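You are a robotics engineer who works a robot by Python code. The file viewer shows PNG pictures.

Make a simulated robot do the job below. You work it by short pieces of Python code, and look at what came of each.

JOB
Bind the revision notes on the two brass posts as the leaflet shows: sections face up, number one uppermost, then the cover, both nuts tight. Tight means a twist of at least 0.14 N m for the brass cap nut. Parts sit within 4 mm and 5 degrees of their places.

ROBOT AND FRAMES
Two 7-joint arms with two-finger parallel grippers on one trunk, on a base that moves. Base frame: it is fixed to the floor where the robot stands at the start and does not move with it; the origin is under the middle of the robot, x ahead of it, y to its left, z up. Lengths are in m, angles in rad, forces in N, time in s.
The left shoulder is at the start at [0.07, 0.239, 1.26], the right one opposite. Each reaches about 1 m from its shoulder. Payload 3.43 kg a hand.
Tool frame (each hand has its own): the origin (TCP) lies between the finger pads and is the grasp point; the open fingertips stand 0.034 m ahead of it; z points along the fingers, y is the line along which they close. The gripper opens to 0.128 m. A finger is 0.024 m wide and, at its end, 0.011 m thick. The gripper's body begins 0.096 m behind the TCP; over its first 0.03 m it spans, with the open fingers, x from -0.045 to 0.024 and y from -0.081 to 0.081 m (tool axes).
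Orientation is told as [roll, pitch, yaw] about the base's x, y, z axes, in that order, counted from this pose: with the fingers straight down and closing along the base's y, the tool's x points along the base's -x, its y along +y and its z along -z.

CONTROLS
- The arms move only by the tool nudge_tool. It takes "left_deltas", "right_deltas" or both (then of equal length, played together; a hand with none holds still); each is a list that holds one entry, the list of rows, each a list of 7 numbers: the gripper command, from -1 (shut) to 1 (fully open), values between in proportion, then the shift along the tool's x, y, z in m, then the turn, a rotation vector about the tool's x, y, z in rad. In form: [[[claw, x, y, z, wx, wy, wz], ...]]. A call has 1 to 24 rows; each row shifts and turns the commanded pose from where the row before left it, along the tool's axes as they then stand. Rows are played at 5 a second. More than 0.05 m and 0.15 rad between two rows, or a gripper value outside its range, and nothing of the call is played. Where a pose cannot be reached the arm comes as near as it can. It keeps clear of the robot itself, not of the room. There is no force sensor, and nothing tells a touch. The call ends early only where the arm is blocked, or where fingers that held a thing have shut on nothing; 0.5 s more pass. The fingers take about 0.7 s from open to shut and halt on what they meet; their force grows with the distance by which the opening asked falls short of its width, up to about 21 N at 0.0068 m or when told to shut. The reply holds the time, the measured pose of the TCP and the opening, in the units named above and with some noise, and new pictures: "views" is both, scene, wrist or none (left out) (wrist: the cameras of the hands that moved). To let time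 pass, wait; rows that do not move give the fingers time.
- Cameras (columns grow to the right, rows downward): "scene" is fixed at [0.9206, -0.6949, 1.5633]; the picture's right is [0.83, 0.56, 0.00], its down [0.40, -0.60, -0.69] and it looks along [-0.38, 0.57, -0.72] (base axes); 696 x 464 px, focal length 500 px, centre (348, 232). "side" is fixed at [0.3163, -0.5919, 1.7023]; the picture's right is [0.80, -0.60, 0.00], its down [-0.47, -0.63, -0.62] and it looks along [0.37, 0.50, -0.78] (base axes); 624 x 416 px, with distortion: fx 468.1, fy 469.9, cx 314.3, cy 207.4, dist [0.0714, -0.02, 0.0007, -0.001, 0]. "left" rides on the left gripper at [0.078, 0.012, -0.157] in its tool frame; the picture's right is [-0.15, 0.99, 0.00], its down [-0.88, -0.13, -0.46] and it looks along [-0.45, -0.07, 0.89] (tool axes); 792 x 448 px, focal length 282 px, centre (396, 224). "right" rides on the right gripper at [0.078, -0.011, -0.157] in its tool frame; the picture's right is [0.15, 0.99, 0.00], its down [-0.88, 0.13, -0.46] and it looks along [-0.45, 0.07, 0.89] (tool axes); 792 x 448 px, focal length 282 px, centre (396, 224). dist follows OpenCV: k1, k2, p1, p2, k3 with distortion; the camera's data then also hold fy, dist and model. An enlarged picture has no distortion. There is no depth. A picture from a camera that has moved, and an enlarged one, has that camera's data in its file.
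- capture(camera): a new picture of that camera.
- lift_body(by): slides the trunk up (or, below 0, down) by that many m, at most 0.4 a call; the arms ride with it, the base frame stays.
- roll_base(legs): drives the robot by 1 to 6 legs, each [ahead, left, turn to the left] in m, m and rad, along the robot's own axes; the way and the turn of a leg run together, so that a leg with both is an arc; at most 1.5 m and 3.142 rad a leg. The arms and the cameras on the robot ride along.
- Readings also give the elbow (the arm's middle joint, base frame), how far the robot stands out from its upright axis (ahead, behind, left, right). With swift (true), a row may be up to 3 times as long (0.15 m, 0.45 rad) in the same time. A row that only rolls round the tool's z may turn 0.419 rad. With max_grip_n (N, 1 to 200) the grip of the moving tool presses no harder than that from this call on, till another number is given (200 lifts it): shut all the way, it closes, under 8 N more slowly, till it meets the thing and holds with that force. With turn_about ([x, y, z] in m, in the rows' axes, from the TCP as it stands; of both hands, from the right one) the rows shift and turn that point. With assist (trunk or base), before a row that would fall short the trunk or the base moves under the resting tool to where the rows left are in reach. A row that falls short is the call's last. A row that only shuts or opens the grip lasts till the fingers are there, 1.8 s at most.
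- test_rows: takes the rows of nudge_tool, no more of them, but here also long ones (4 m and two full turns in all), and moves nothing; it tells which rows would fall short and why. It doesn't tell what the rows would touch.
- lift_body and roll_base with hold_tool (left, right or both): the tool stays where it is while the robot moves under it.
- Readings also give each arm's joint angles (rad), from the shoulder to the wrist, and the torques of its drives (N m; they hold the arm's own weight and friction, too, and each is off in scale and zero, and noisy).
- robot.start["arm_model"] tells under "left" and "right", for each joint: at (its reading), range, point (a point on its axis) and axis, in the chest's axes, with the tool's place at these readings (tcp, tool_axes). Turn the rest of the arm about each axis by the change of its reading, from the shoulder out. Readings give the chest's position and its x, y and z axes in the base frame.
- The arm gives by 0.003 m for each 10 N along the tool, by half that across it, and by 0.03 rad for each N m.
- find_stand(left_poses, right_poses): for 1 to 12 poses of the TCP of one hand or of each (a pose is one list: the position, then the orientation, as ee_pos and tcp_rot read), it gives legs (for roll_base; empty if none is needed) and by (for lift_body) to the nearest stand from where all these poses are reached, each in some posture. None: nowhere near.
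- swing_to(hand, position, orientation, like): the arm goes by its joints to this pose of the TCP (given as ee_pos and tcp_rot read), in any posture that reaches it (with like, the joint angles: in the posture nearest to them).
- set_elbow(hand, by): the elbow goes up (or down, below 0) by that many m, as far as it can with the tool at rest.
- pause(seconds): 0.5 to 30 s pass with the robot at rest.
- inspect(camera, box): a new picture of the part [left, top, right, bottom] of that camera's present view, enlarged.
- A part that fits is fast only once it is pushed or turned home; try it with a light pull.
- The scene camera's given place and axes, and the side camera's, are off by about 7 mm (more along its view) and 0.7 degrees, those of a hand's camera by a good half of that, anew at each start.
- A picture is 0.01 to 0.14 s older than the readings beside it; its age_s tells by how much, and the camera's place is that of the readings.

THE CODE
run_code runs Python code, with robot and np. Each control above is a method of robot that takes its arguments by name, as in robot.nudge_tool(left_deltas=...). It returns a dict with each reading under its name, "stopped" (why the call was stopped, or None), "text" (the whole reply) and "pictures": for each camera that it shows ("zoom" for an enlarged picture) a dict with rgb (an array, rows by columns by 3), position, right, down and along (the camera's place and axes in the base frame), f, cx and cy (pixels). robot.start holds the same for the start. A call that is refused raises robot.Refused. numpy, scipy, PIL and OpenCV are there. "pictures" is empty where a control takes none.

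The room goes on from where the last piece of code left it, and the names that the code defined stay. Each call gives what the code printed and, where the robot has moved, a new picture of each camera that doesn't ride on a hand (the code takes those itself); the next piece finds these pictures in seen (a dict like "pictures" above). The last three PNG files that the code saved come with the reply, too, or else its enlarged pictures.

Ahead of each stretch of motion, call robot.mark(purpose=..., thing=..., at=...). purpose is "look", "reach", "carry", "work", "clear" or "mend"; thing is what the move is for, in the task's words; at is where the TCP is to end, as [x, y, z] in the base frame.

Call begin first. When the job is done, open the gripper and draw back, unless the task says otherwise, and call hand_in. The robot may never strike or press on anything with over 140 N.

Request:
begin()

```text
The code runs in /workdir/runs/start0.
time_s: 0.0
left_ee_pos: [0.6998, 0.0475, 1.1121]
left_tcp_rot: [0.001, 0.001, 0.001]
left_width: 0.1281
left_joint angles: [1.841, 0.243, -1.805, 1.26, -1.271, 1.496, -2.164]
left_joint torques: [30.74, 1.53, 7.87, -1.72, -0.16, 0.14, -0.03]
left_elbow: [0.4819, 0.3112, 1.367]
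right_ee_pos: [0.4125, -0.439, 1.1209]
right_tcp_rot: [0.001, 0.002, 0.0]
right_width: 0.1282
right_joint angles: [-0.159, 2.302, -0.066, 2.231, -1.073, 0.965, -2.604]
right_joint torques: [10.54, 17.38, 5.98, -5.35, 0.13, 0.08, -0.02]
right_elbow: [0.1455, -0.5559, 1.5315]
trunk travel left (down, up): [-0.74, 0.2]
robot x, y, heading: [0.0015, -0.0011, -0.004]
stands out: [0.754, 0.299, 0.391, 0.649]
chest position: [0.0042, -0.0018, 1.2589]
chest axes: [[1.0, 0.0, -0.0038], [0.0, 1.0, 0.0014], [0.0038, -0.0014, 1.0]]
at 0 s; pictures: scene, side
```

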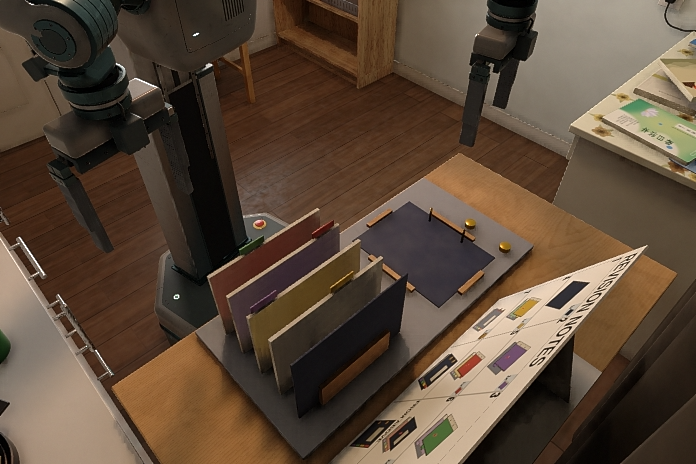

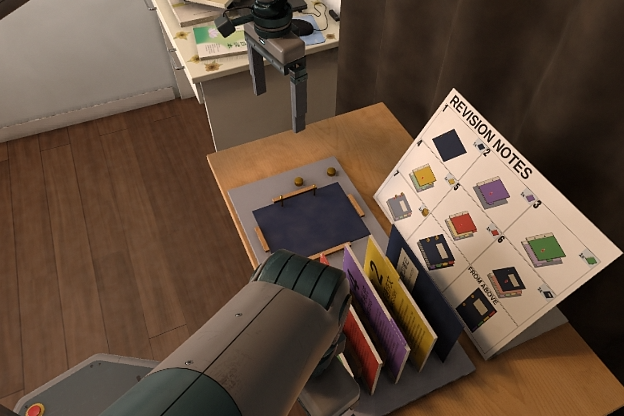

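```python
from PIL import Image
import cv2, json
def save(p,name,scale=1):
    im=Image.fromarray(p['rgb'])
    if scale!=1: im=im.resize((int(im.width*scale),int(im.height*scale)),Image.LANCZOS)
    im.save(name)
print(robot.start.keys())
r=robot.inspect(camera='side',box=[370,80,624,370]); print(r['text']); p=r['pictures']['zoom']; print({k:(v if k!='rgb' else v.shape) for k,v in p.items()}); save(p,'a.png')
r=robot.inspect(camera='scene',box=[190,180,440,440]); save(r['pictures']['zoom'],'b.png')
r=robot.inspect(camera='scene',box=[340,170,550,330]); save(r['pictures']['zoom'],'c.png')
```

```text
dict_keys(['stopped', 'text', 'time_s', 'left_ee_pos', 'left_tcp_rot', 'left_width', 'left_joint angles', 'left_joint torques', 'left_elbow', 'right_ee_pos', 'right_tcp_rot', 'right_width', 'right_joint angles', 'right_joint torques', 'right_elbow', 'trunk travel left (down, up)', 'robot x, y, heading', 'stands out', 'chest position', 'chest axes', 'pictures', 'arm_model'])
1.44 times; it has an f, cx and cy of its own
{'position': array([ 0.3163, -0.5919,  1.7023]), 'right': array([ 0.8035, -0.5953,  0.    ]), 'down': array([-0.4666, -0.6297, -0.6211]), 'along': array([ 0.3698,  0.4991, -0.7837]), 'f': 675.7, 'cx': 172.9, 'cy': 182.2, 'age_s': 0.041, 'rgb': (414, 624, 3)}
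at 0 s; pictures: a.png, b.png, c.png
```

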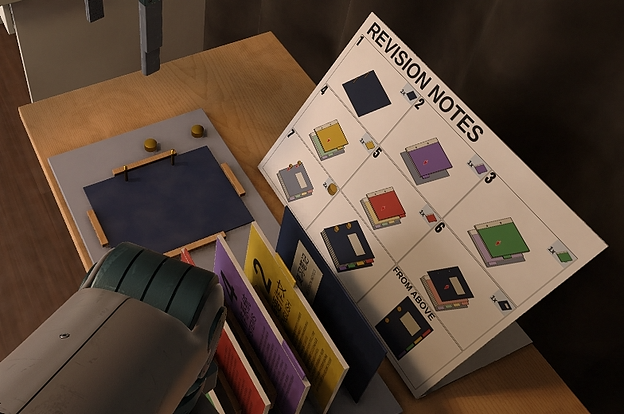

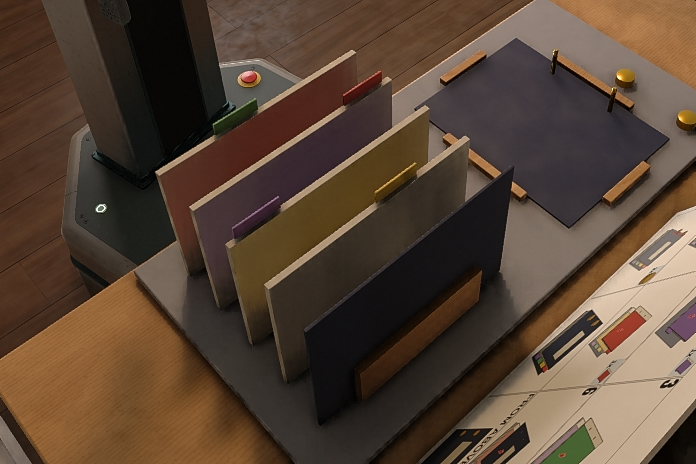

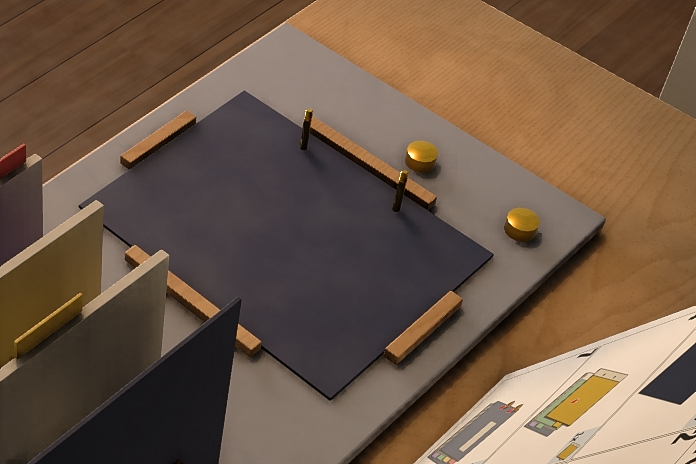

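```python
r=robot.capture(camera='left'); pl=r['pictures']['left']; save(pl,'a.png',1.5)
r=robot.capture(camera='right'); pr=r['pictures']['right']; save(pr,'b.png',1.5)
r=robot.inspect(camera='side',box=[310,215,480,400]); save(r['pictures']['zoom'],'c.png',1.5)
print(json.dumps(robot.start['arm_model'],default=lambda a:np.array(a).tolist()))
```

```text
{"left": {"at": [1.84185, 0.24208, -1.80397, 1.2596, -1.27112, 1.49592, -2.16473], "range": [[-1.15192, 2.96706], [-0.40143, 2.56563], [-2.56563, 2.56563], [0.03491, 2.51327], [-2.86234, 2.86234], [-2.00713, 2.00713], [-3.00197, 3.00197]], "point": [[0.0653, 0.1651, 0.0004], [0.0653, 0.2412, 0.0003], [0.1854, 0.2721, 0.0341], [0.475, 0.3132, 0.1078], [0.5614, 0.2411, 0.1101], [0.6894, 0.0521, 0.0941], [0.6898, 0.052, 0.0391]], "axis": [[0.0, -1.0, 0.0014], [-0.2713, 0.0014, 0.9625], [-0.9344, -0.24, -0.2631], [0.2107, 0.223, -0.9518], [-0.5595, 0.8259, 0.0696], [0.8281, 0.5606, 0.0044], [-0.0066, 0.0018, 1.0]], "slides": [false, false, false, false, false, false, false], "tcp": [0.691, 0.0517, -0.1419], "tool_axes": [[-1.0, -0.0012, -0.0066], [-0.0012, 1.0, -0.0018], [0.0066, -0.0018, -1.0]]}, "right": {"at": [-0.15795, 2.30139, -0.06632, 2.23123, -1.07355, 0.96569, -2.60333], "range": [[-1.15192, 2.96706], [-0.40143, 2.56563], [-2.56563, 2.56563], [0.03491, 2.51327], [-2.86234, 2.86234], [-2.00713, 2.00713], [-3.00197, 3.00197]], "point": [[0.0653, -0.1615, 0.0008], [0.0653, -0.2377, 0.0009], [0.0784, -0.3333, 0.0858], [0.1411, -0.5578, 0.2773], [0.2398, -0.5325, 0.2294], [0.4023, -0.4361, 0.1002], [0.4026, -0.4362, 0.0452]], "axis": [[0.0, -1.0, 0.0014], [-0.9881, 0.0002, 0.1536], [0.1025, -0.7439, 0.6604], [0.1797, 0.6668, 0.7232], [0.7098, 0.4211, -0.5647], [-0.5129, 0.8584, -0.0045], [0.0066, -0.0013, -1.0]], "slides":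 [false, false, false, false, false, false, false], "tcp": [0.4038, -0.4364, -0.1358], "tool_axes": [[-1.0, -0.0003, -0.0066], [-0.0003, 1.0, -0.0013], [0.0066, -0.0013, -1.0]]}}
at 0 s; pictures: a.png, b.png, c.png
```

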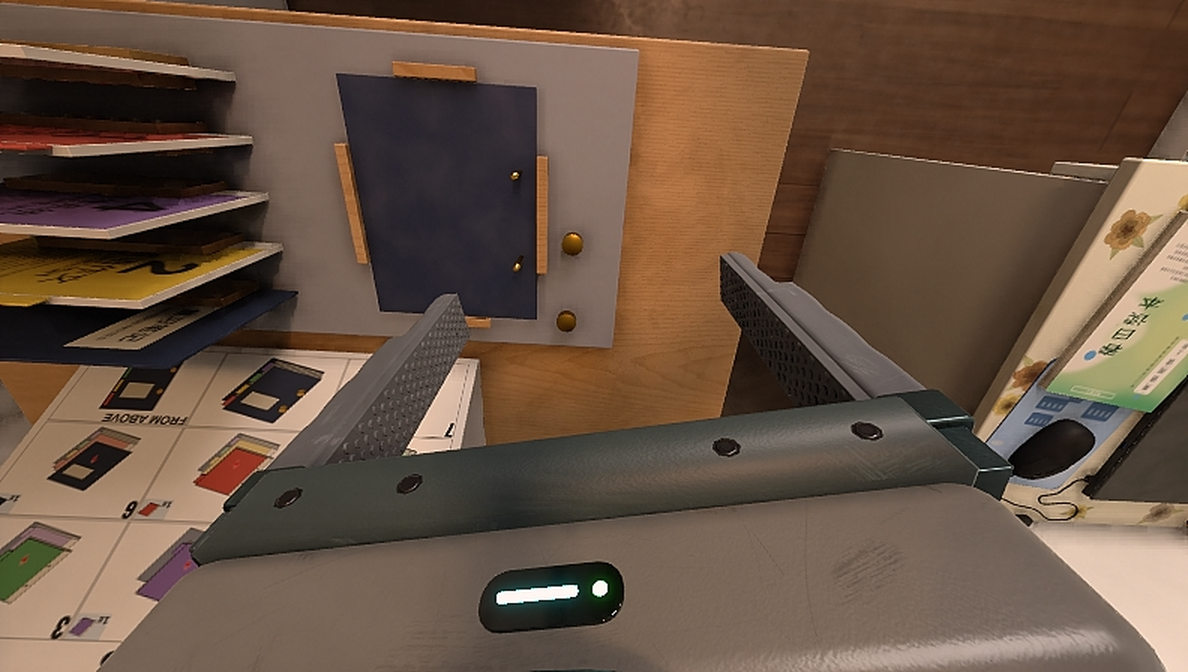

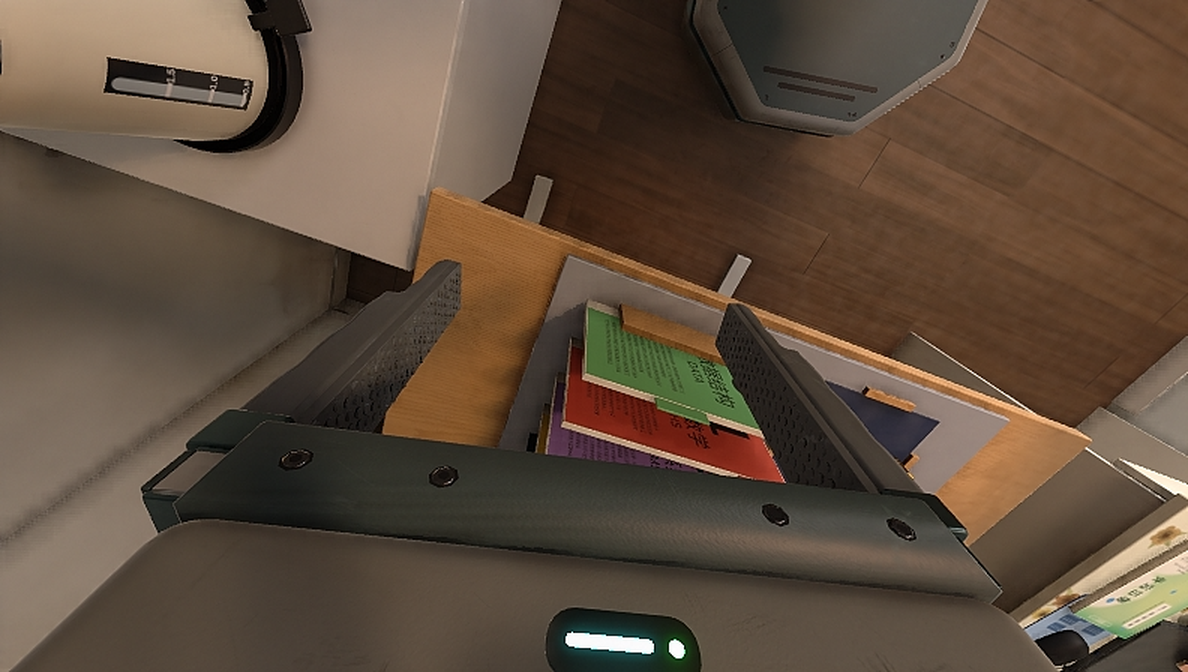

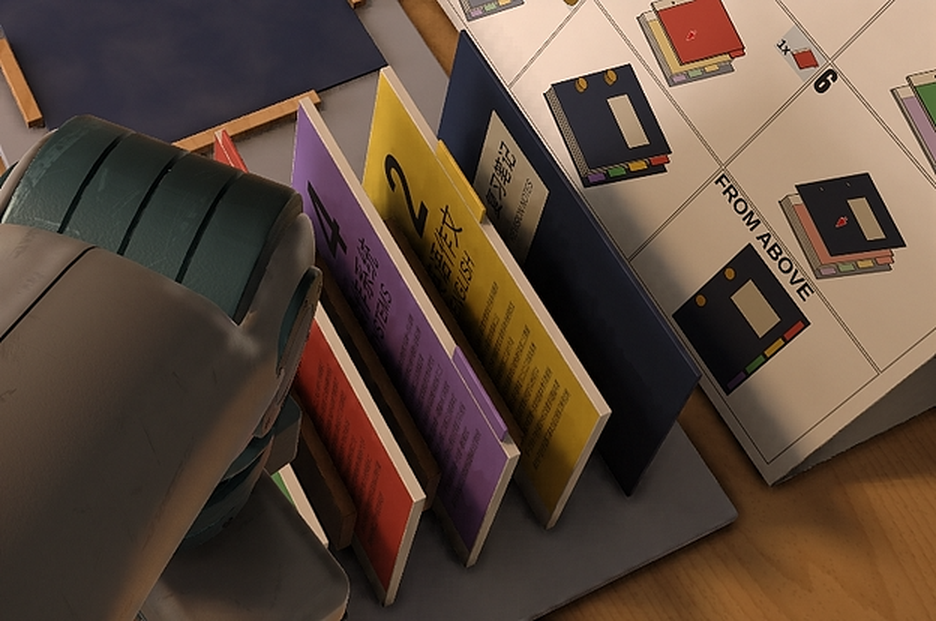

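```python
def zoom(cam,box,name=None,scale=1.5):
    r=robot.inspect(camera=cam,box=box); p=r['pictures']['zoom']
    if name: save(p,name,scale)
    return p
zoom('side',[375,90,525,230],'a.png',1.8)
zoom('side',[465,190,615,320],'b.png',1.8)
zoom('side',[375,180,505,280],'c.png',1.8);
```

```text
at 0 s; pictures: a.png, b.png, c.png
```

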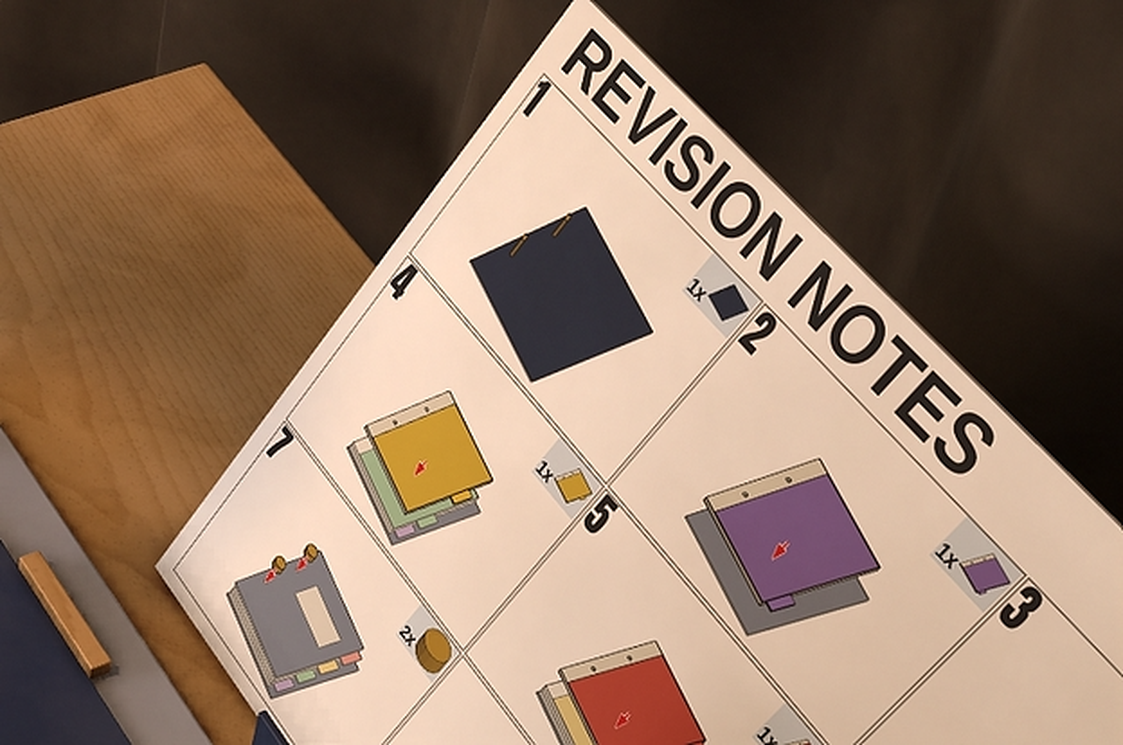

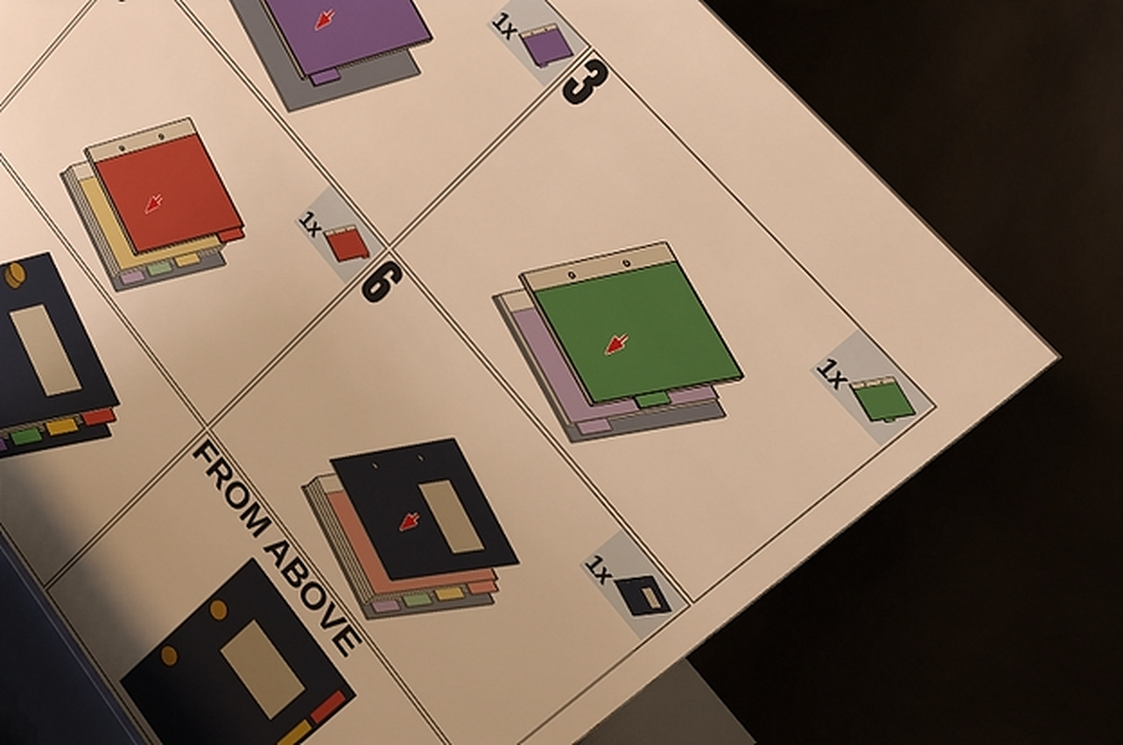

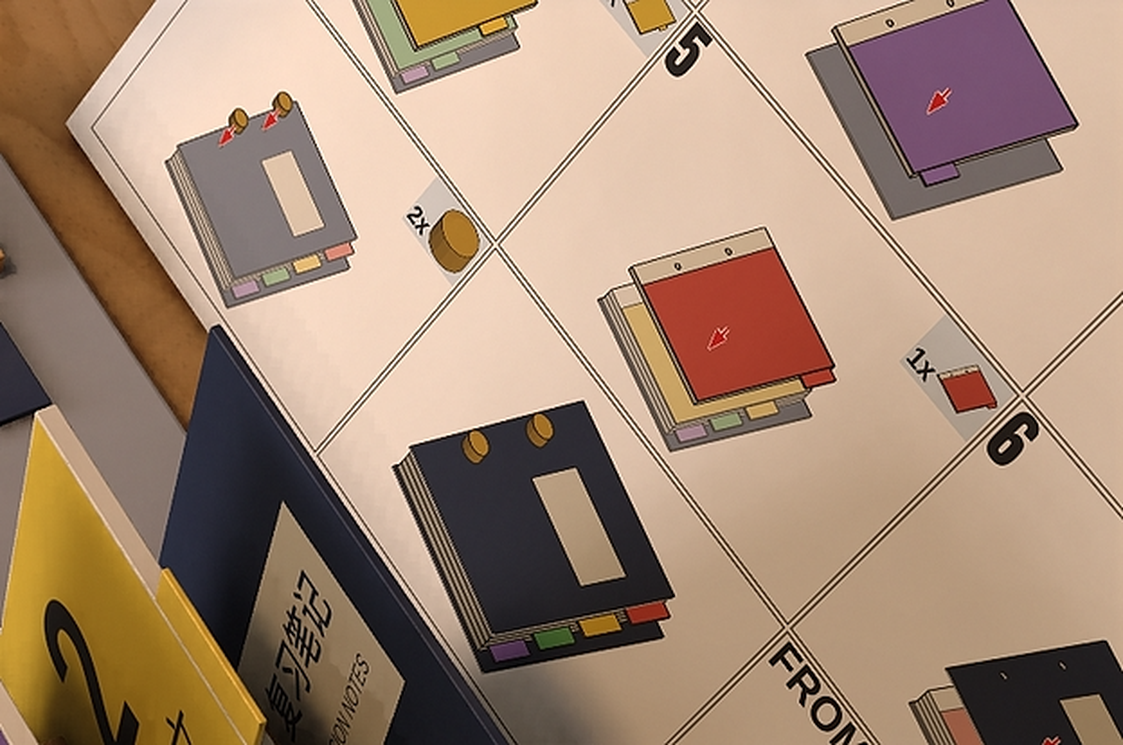

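```python
import time
t=time.time()
p=zoom('left',[200,10,440,245],'a.png',1.5); print({k:(v if k!='rgb' else v.shape) for k,v in p.items()})
p=zoom('left',[0,10,240,245],'b.png',1.5)
p=zoom('right',[360,160,680,330],'c.png',1.5);print({k:(v if k!='rgb' else v.shape) for k,v in p.items()})
print(time.time()-t)
```

```text
{'position': array([0.6232, 0.0608, 1.269 ]), 'right': array([1.462e-01, 9.893e-01, 3.000e-04]), 'down': array([ 0.8813, -0.1303,  0.4542]), 'along': array([ 0.4493, -0.0661, -0.8909]), 'f': 536.6, 'cx': 540.9, 'cy': 408.0, 'age_s': 0.031, 'rgb': (448, 792, 3)}
{'position': array([ 0.3341, -0.4505,  1.2745]), 'right': array([-1.461e-01,  9.893e-01, -4.000e-04]), 'down': array([0.8806, 0.1302, 0.4555]), 'along': array([ 0.4507,  0.0663, -0.8902]), 'f': 696.6, 'cx': 89.1, 'cy': 172.0, 'age_s': 0.03, 'rgb': (448, 792, 3)}
2.8727922439575195
at 0 s; pictures: a.png, b.png, c.png
```

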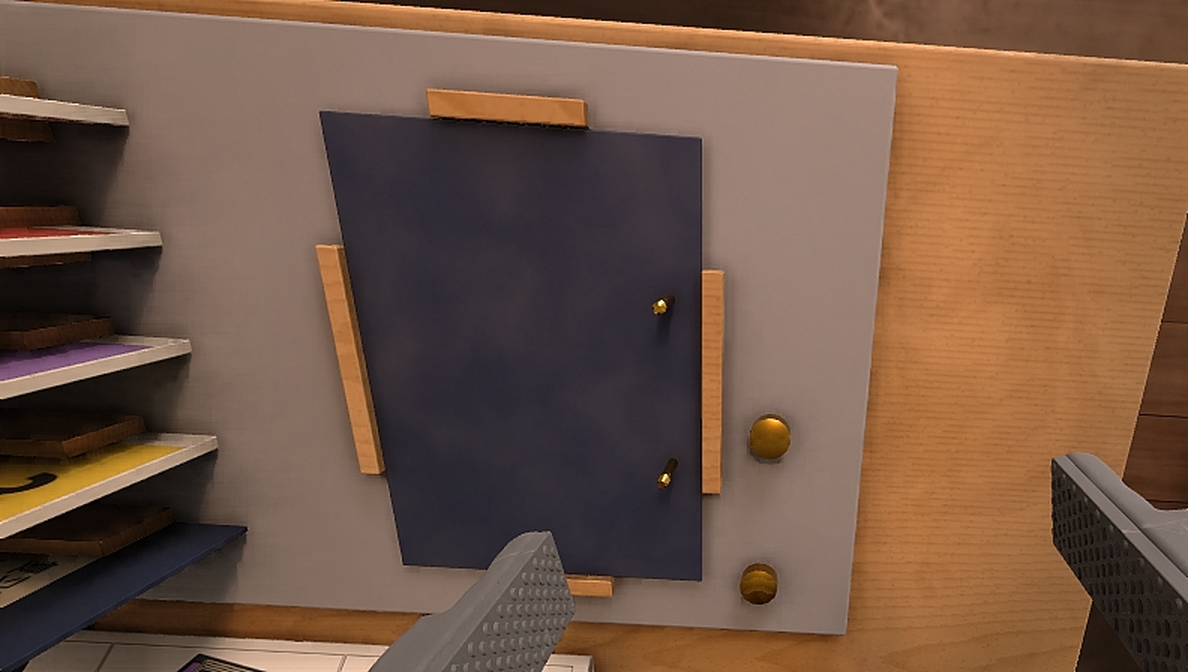

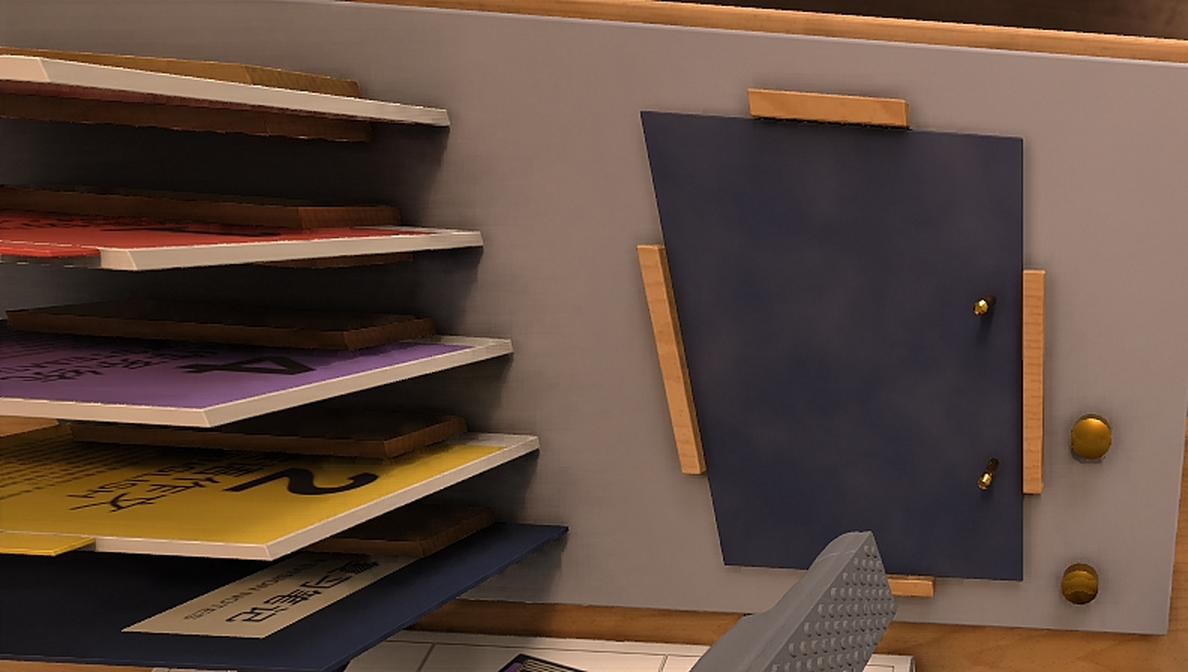

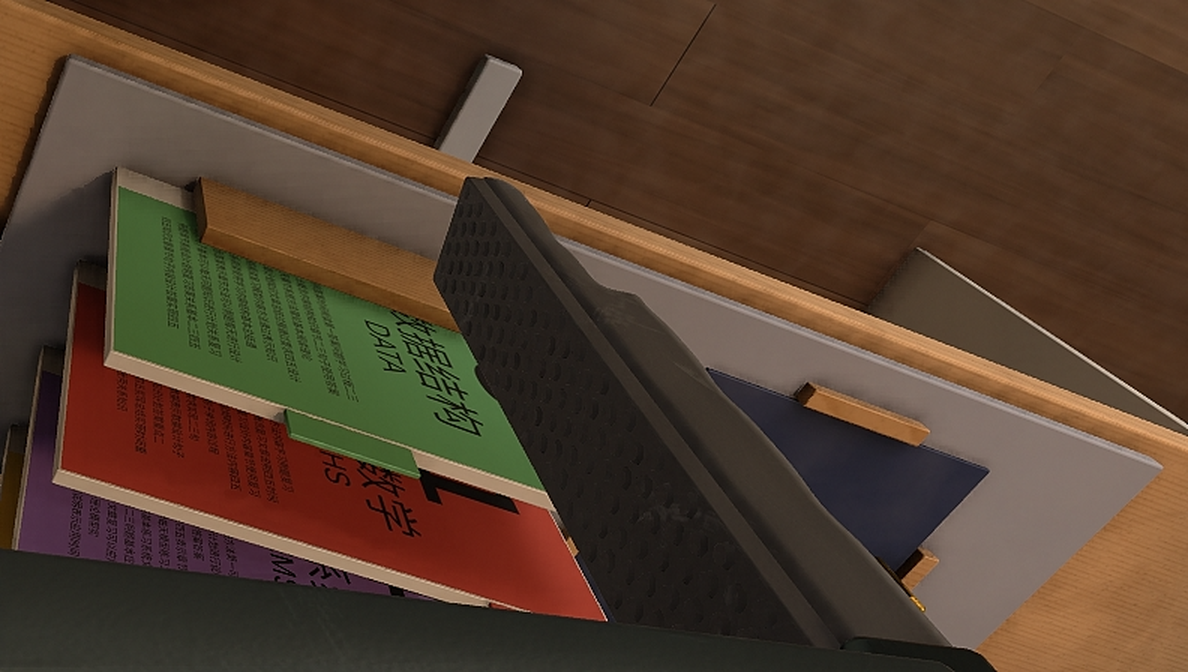

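```python
from PIL import ImageDraw, ImageFont
from scipy.spatial.transform import Rotation as Rot
from scipy.optimize import least_squares
import pickle
np.set_printoptions(precision=4,suppress=True,linewidth=150)
CAM={'scene':(696,464,500.,348.,232.),'side':(624,416,468.1,314.3,207.4),'left':(792,448,282.,396.,224.),'right':(792,448,282.,396.,224.)}
for cam,box in (('scene',[400,190,516,267]),('side',[250,160,354,229]),('left',[300,100,432,174])):
    r=robot.inspect(camera=cam,box=box); p=r['pictures']['zoom']; print(r['text'],p['f'],p['cx'],p['cy'],p['rgb'].shape,p['position'],p['along'])
```

```text
6.00 times; it has an f, cx and cy of its own 3002.0 -312.0 253.0 (464, 696, 3) [ 0.9206 -0.6949  1.5633] [-0.3842  0.5726 -0.7243]
6.01 times; it has an f, cx and cy of its own 2812.0 385.4 284.0 (414, 624, 3) [ 0.3163 -0.5919  1.7023] [ 0.3698  0.4991 -0.7837]
6.00 times; it has an f, cx and cy of its own 1688.8 576.0 746.0 (448, 792, 3) [0.6232 0.0608 1.269 ] [ 0.4493 -0.0661 -0.8909]
at 0 s; pictures: 014_zoom.png, 015_zoom.png, 016_zoom.png
```

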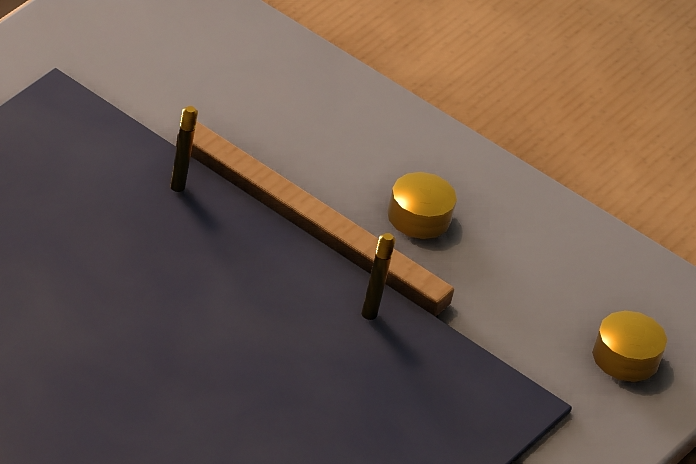

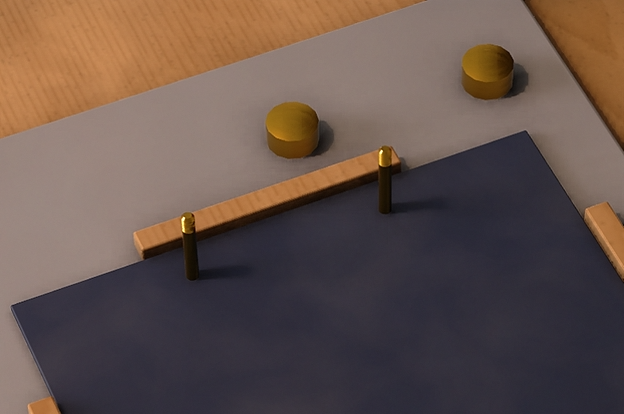

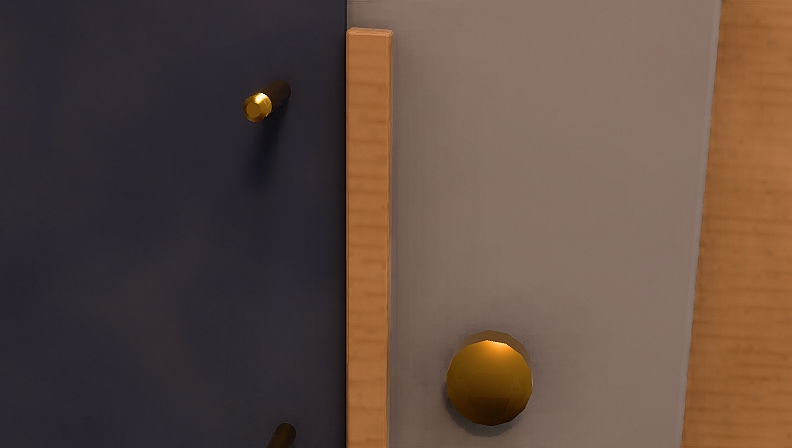

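```python
def hires(cam,box,S=6):
    W,H,f0,cx0,cy0=CAM[cam]
    tw,th=W//S,H//S
    l,t,r_,b=box
    xs=list(range(l,max(l+1,r_-tw),tw-4))+[max(l,r_-tw)]; ys=list(range(t,max(t+1,b-th),th-4))+[max(t,b-th)]
    xs=sorted(set(min(x,W-tw) for x in xs)); ys=sorted(set(min(y,H-th) for y in ys))
    tiles=[]
    for y in ys:
        for x in xs:
            tiles.append(robot.inspect(camera=cam,box=[x,y,x+tw,y+th])['pictures']['zoom'])
    f=tiles[0]['f']
    x0=min(-p['cx']*f/p['f'] for p in tiles); y0=min(-p['cy']*f/p['f'] for p in tiles)
    x1=max((p['rgb'].shape[1]-p['cx'])*f/p['f'] for p in tiles); y1=max((p['rgb'].shape[0]-p['cy'])*f/p['f'] for p in tiles)
    Wm,Hm=int(round(x1-x0)),int(round(y1-y0))
    out=np.zeros((Hm,Wm,3),np.uint8)
    for p in tiles:
        s=f/p['f']
        M=np.array([[s,0,(0.5-p['cx'])*s-x0-0.5],[0,s,(0.5-p['cy'])*s-y0-0.5]])
        w=cv2.warpAffine(p['rgb'],M,(Wm,Hm),flags=cv2.INTER_LINEAR)
        m=cv2.warpAffine(np.full(p['rgb'].shape[:2],255,np.uint8),M,(Wm,Hm),flags=cv2.INTER_LINEAR)==255
        out[m]=w[m]
    d={k:np.mean([np.array(p[k]) for p in tiles],0) for k in ('position','right','down','along')}
    d.update(rgb=out,f=f,cx=-x0,cy=-y0,cam=cam)
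    return d
def camR(p):
    R=np.array([p['right'],p['down'],p['along']]).T
    u,s,vt=np.linalg.svd(R); return u@vt
def proj(p,X):
    X=np.asarray(X,float); c=(X-p['position'])@camR(p)
    return np.stack([p['f']*c[...,0]/c[...,2]+p['cx'],p['f']*c[...,1]/c[...,2]+p['cy']],-1)
def ray(p,uv):
    d=camR(p)@np.array([(uv[0]-p['cx'])/p['f'],(uv[1]-p['cy'])/p['f'],1.]); return np.array(p['position']),d/np.linalg.norm(d)
def onz(p,uv,z):
    o,d=ray(p,uv); return o+d*(z-o[2])/d[2]
def onplane(p,uv,P,n):
    o,d=ray(p,uv); return o+d*np.dot(P-o,n)/np.dot(d,n)
def tri(obs):
    A=np.zeros((3,3));b=np.zeros(3)
    for p,uv in obs:
        o,d=ray(p,uv); M=np.eye(3)-np.outer(d,d); A+=M; b+=M@o
    X=np.linalg.solve(A,b)
    return X,[round(1000*np.linalg.norm(np.cross(X-ray(p,uv)[0],ray(p,uv)[1])),2) for p,uv in obs]
def view(p,name,box=None,maxw=1400,pts=None,lines=None,grid=True):
    im=Image.fromarray(p['rgb'])
    if box is None: box=[0,0,im.width,im.height]
    box=[int(v) for v in box]
    im=im.crop(box); s=min(maxw/im.width,1000/im.height)
    im=im.resize((int(im.width*s),int(im.height*s)),Image.BICUBIC)
    d=ImageDraw.Draw(im)
    if grid:
        step=[v for v in (5,10,20,50,100,200,500) if v*s>=55][0]
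        for x in range((box[0]//step+1)*step,box[2],step):
            d.line([((x-box[0])*s,0),((x-box[0])*s,8)],fill=(0,255,255)); d.text(((x-box[0])*s+2,8),str(x),fill=(0,255,255))
        for y in range((box[1]//step+1)*step,box[3],step):
            d.line([(0,(y-box[1])*s),(8,(y-box[1])*s)],fill=(0,255,255)); d.text((10,(y-box[1])*s-5),str(y),fill=(0,255,255))
    T=lambda q:((q[0]-box[0])*s,(q[1]-box[1])*s)
    if pts is not None:
        for q in pts:
            x,y=T(q); d.line([(x-5,y),(x+5,y)],fill=(0,255,0)); d.line([(x,y-5),(x,y+5)],fill=(0,255,0))
    if lines is not None:
        for L in lines: d.line([T(q) for q in L],fill=(0,255,0))
    im.save(name); return s
t=time.time()
S0=hires('scene',[180,150,560,464]); D0=hires('side',[200,130,490,416]); L0=hires('left',[0,0,560,300]); R0=hires('right',[270,120,740,330])
print(time.time()-t)
print(view(S0,'a.png'),view(D0,'b.png'),view(L0,'c.png'))
```

```text
33.988083600997925
0.5305039787798409 0.5865102639296188 0.4166666666666667
at 0 s; pictures: a.png, b.png, c.png
```

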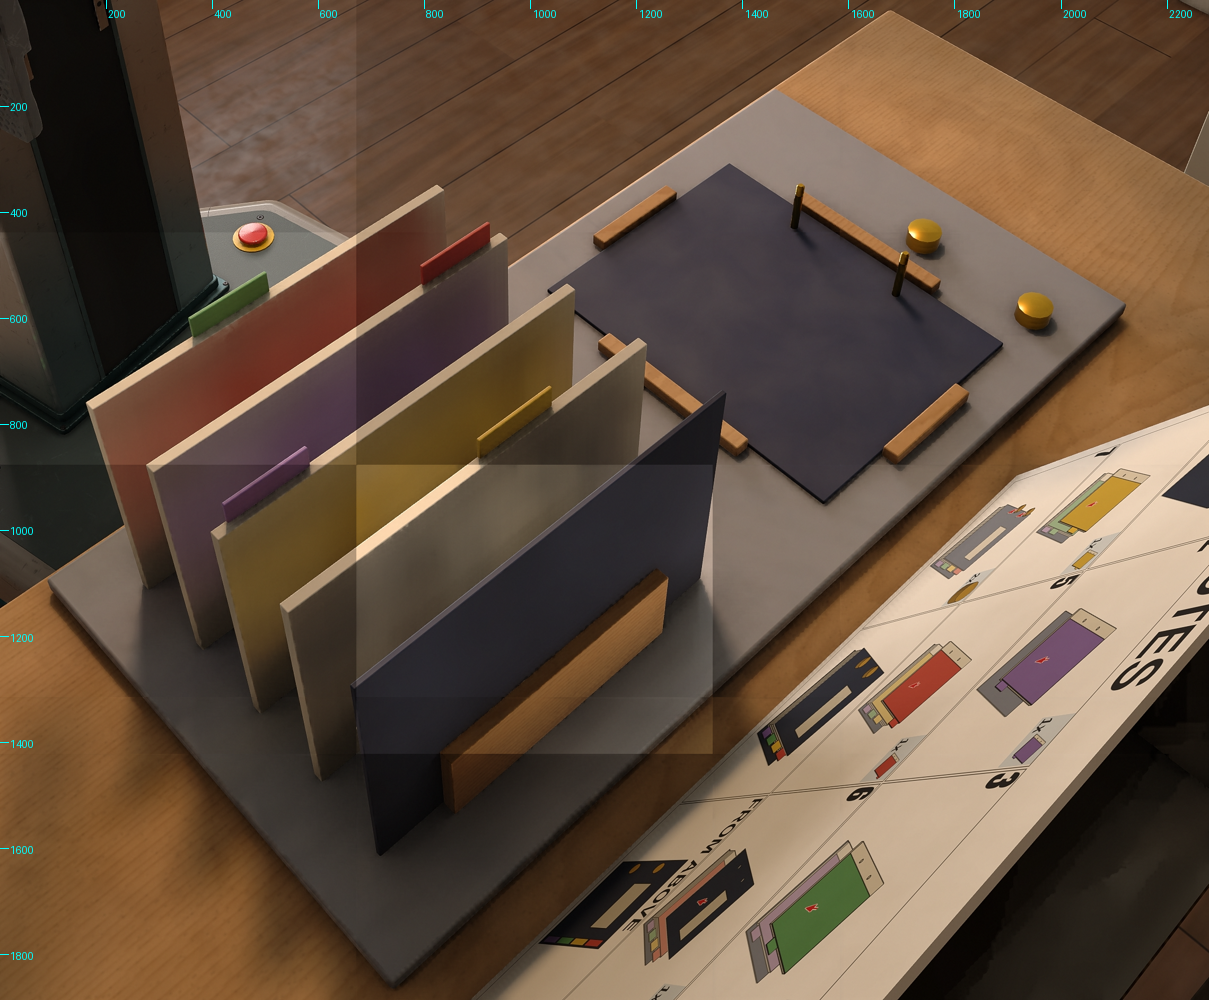

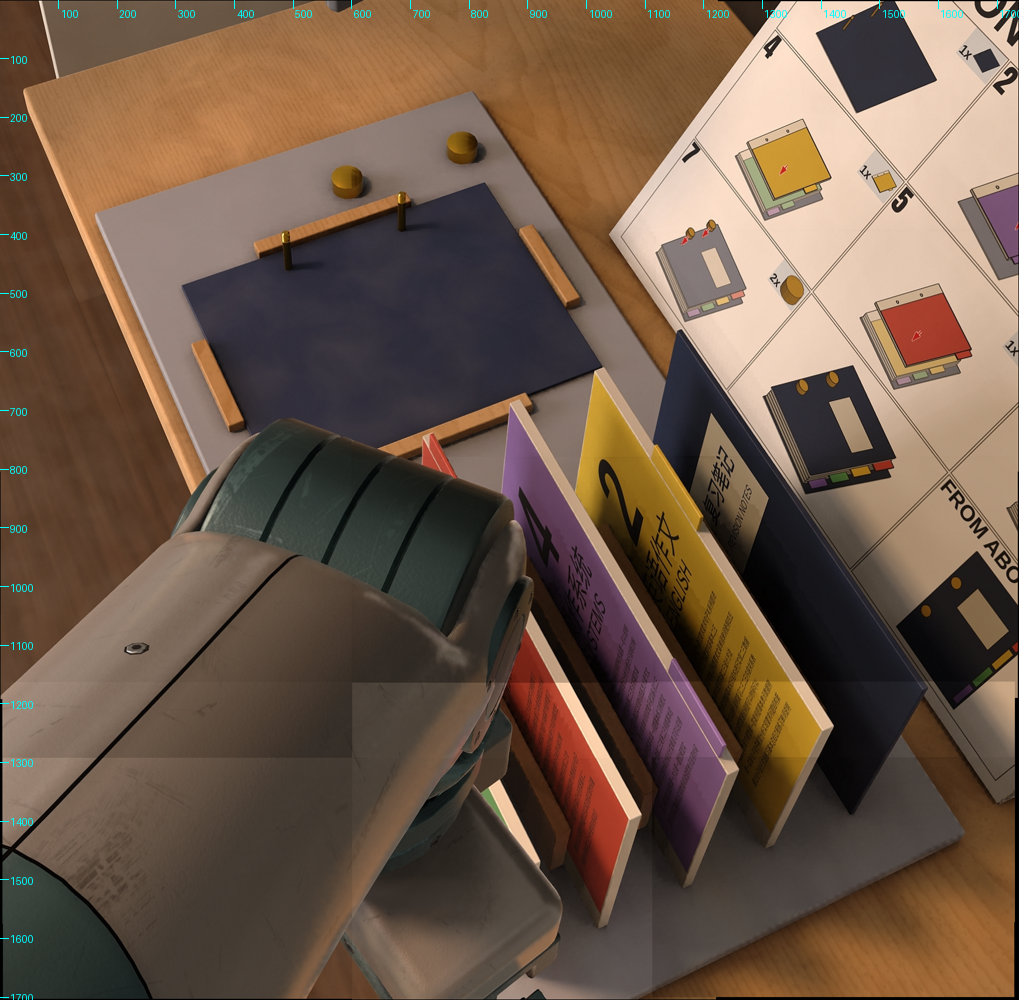

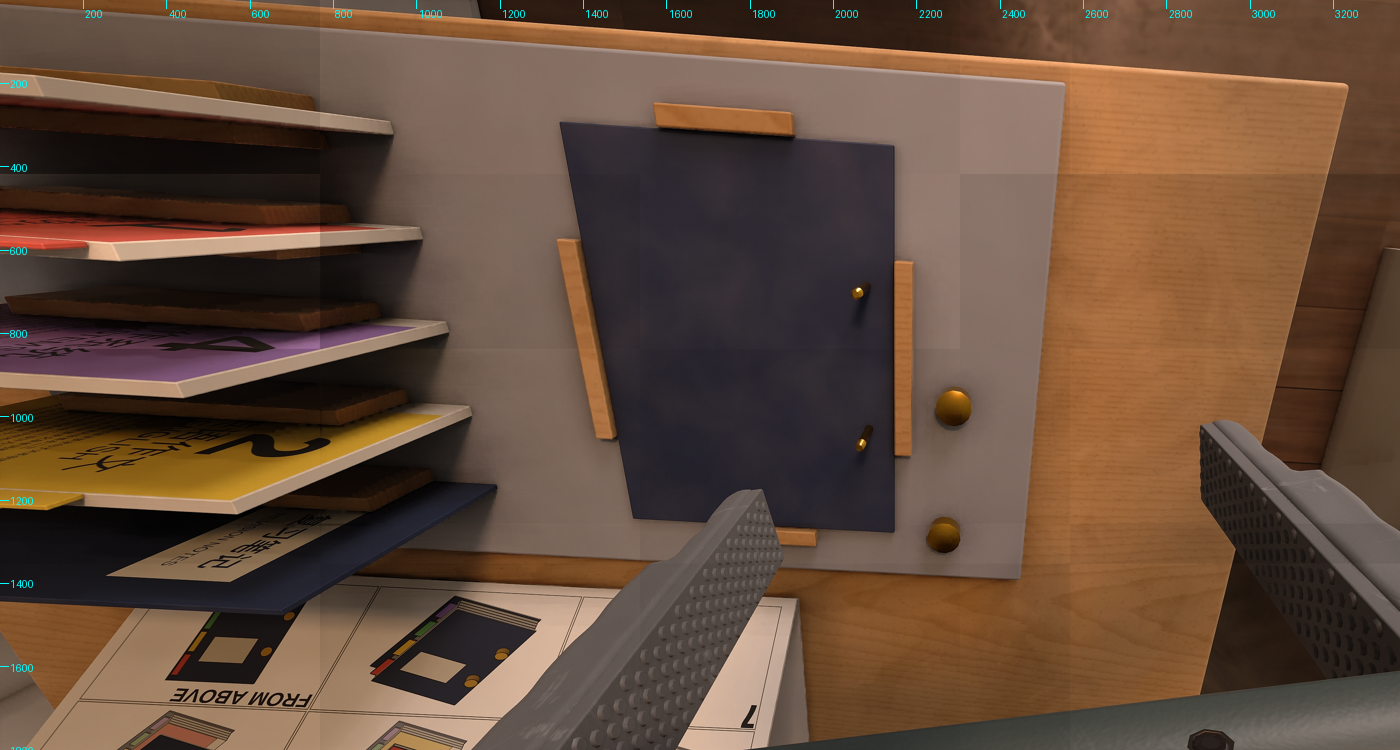

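```python
sS,sD,sL=0.5305039787798409,0.5865102639296188,0.4166666666666667
rough={
'bc_nl':dict(S=(729,164),D=(182,286),L=(894,146)),
'bc_fl':dict(S=(1002,343),D=(486,183),L=(894,531)),
'bc_fr':dict(S=(824,500),D=(602,366),L=(634,518)),
'bc_nr':dict(S=(548,289),L=(560,122)),
'p1t':dict(S=(800.5,186),D=(286,233),L=(857,293)),
'p2t':dict(S=(905,254),D=(402,194),L=(860,446)),
'p1b':dict(S=(794.5,225),D=(288,267),L=(865,288)),
'p2b':dict(S=(896,293),D=(402,228),L=(868,430)),
'bd_nl':dict(S=(777,90),D=(96,214),L=(1065,84)),
'bd_fl':dict(S=(1126,305),D=(472,92),L=(1019,578)),
'bd_fr':dict(S=(394,980),D=(964,832)),
'tb_nl':dict(S=(889,10),D=(24,90),L=(1348,86)),
'pu_tlf':dict(S=(568,285),D=(510,404),L=(177,383)),
'ye_tlf':dict(S=(639,339),D=(595,371),L=(232,501)),
're_tlf':dict(S=(501,234),D=(423,436),L=(117,245)),
'gr_tlf':dict(S=(438,185),L=(35,76)),
'co_tl':dict(S=(724,392),D=(679,331),L=(284,611)),
'pu_trf':dict(S=(211,532),D=(729,772)),
'ye_trf':dict(S=(280,604),D=(823,730)),
're_trf':dict(S=(147,465),D=(630,820)),
'co_tr':dict(S=(353,685),D=(925,690)),
'co_br':dict(S=(379,854),D=(852,813)),
'nut1':dict(S=(924.5,229),D=(347,176),L=(953,408)),
'nut2':dict(S=(1035.5,303),D=(462,141),L=(943,538)),
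}
I={'S':(S0,sS),'D':(D0,sD),'L':(L0,sL)}
X0={}
for k,v in rough.items():
    X,e=tri([(I[c][0],np.array(uv)/I[c][1]) for c,uv in v.items()]); X0[k]=X; print(k,X,e)
print(view(R0,'a.png'))
```

```text
bc_nl [0.5945 0.0184 0.8519] [np.float64(6.0), np.float64(6.25), np.float64(4.14)]
bc_fl [ 0.8067 -0.028   0.8513] [np.float64(4.36), np.float64(6.0), np.float64(3.07)]
bc_fr [ 0.7708 -0.1907  0.8541] [np.float64(3.5), np.float64(4.2), np.float64(2.04)]
bc_nr [ 0.5594 -0.1474  0.852 ] [np.float64(3.23), np.float64(3.23)]
p1t [ 0.6579 -0.0103  0.8877] [np.float64(5.43), np.float64(6.07), np.float64(3.88)]
p2t [ 0.7368 -0.0276  0.8873] [np.float64(4.95), np.float64(6.21), np.float64(3.38)]
p1b [ 0.658  -0.0111  0.8544] [np.float64(5.48), np.float64(6.21), np.float64(3.68)]
p2b [ 0.737  -0.0282  0.8538] [np.float64(4.94), np.float64(6.13), np.float64(3.22)]
bd_nl [0.5817 0.1087 0.8466] [np.float64(6.85), np.float64(6.85), np.float64(5.6)]
bd_fl [0.8564 0.0489 0.8454] [np.float64(4.89), np.float64(7.05), np.float64(3.26)]
bd_fr [ 0.7313 -0.5206  0.8512] [np.float64(0.97), np.float64(0.97)]
tb_nl [0.6023 0.2557 0.8312] [np.float64(6.35), np.float64(7.79), np.float64(5.39)]
pu_tlf [ 0.6405 -0.2502  1.0008] [np.float64(4.06), np.float64(3.53), np.float64(2.54)]
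ye_tlf [ 0.6877 -0.2605  1.0009] [np.float64(3.71), np.float64(3.63), np.float64(2.22)]
re_tlf [ 0.5938 -0.2392  1.0005] [np.float64(4.22), np.float64(3.68), np.float64(2.44)]
gr_tlf [ 0.547  -0.2318  1.0002] [np.float64(3.11), np.float64(3.11)]
co_tl [ 0.7379 -0.2684  1.0035] [np.float64(3.23), np.float64(3.52), np.float64(1.68)]
pu_trf [ 0.5963 -0.4545  0.9999] [np.float64(1.21), np.float64(1.21)]
ye_trf [ 0.643  -0.4652  1.0002] [np.float64(1.1), np.float64(1.1)]
re_trf [ 0.5483 -0.4436  0.9978] [np.float64(0.6), np.float64(0.6)]
co_tr [ 0.6917 -0.4793  1.0041] [np.float64(0.54), np.float64(0.54)]
co_br [ 0.6919 -0.4796  0.8511] [np.float64(1.51), np.float64(1.51)]
nut1 [0.7302 0.0257 0.8605] [np.float64(5.27), np.float64(6.77), np.float64(3.76)]
nut2 [0.8121 0.0047 0.8607] [np.float64(4.92), np.float64(6.78), np.float64(3.32)]
0.49645390070921985
at 0 s; pictures: a.png
```

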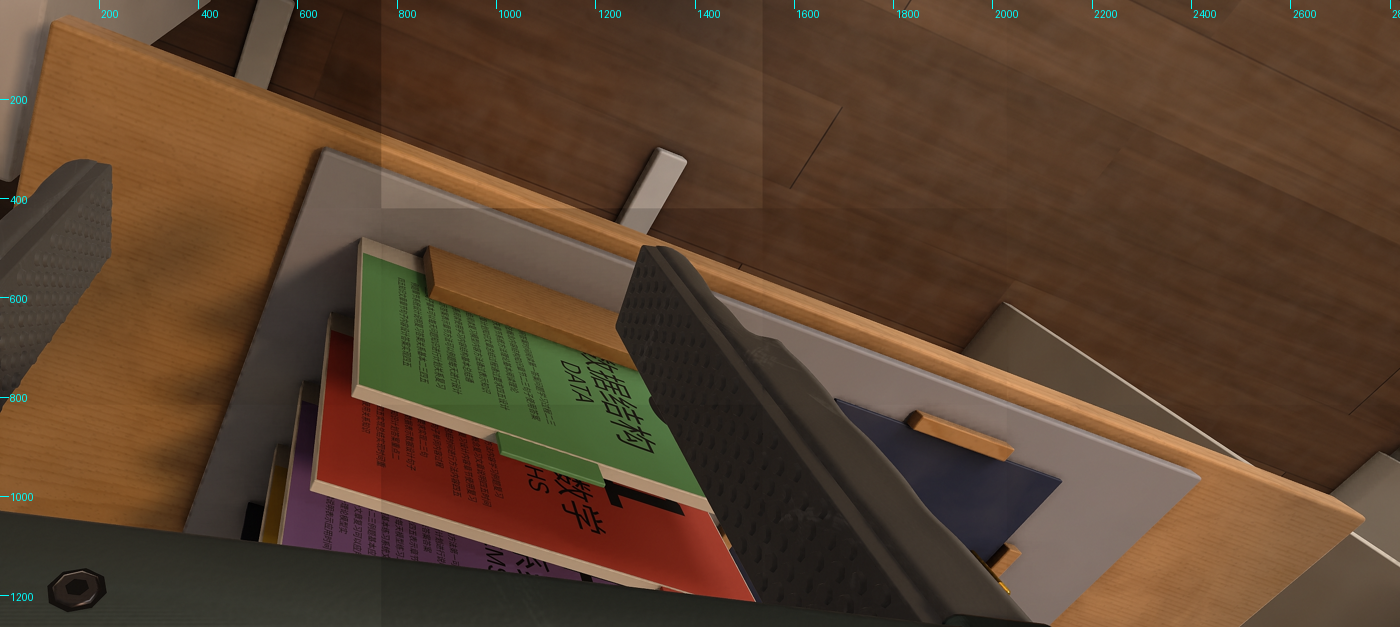

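```python
SgL=hires('scene',[440,0,560,160]); SgR=hires('scene',[20,40,210,265]); DgL=hires('side',[205,0,325,145])
print(view(SgL,'a.png'),view(SgR,'b.png'),view(DgL,'c.png'))
```

```text
1.0405827263267429 0.7396449704142012 1.1547344110854503
at 0 s; pictures: a.png, b.png, c.png
```

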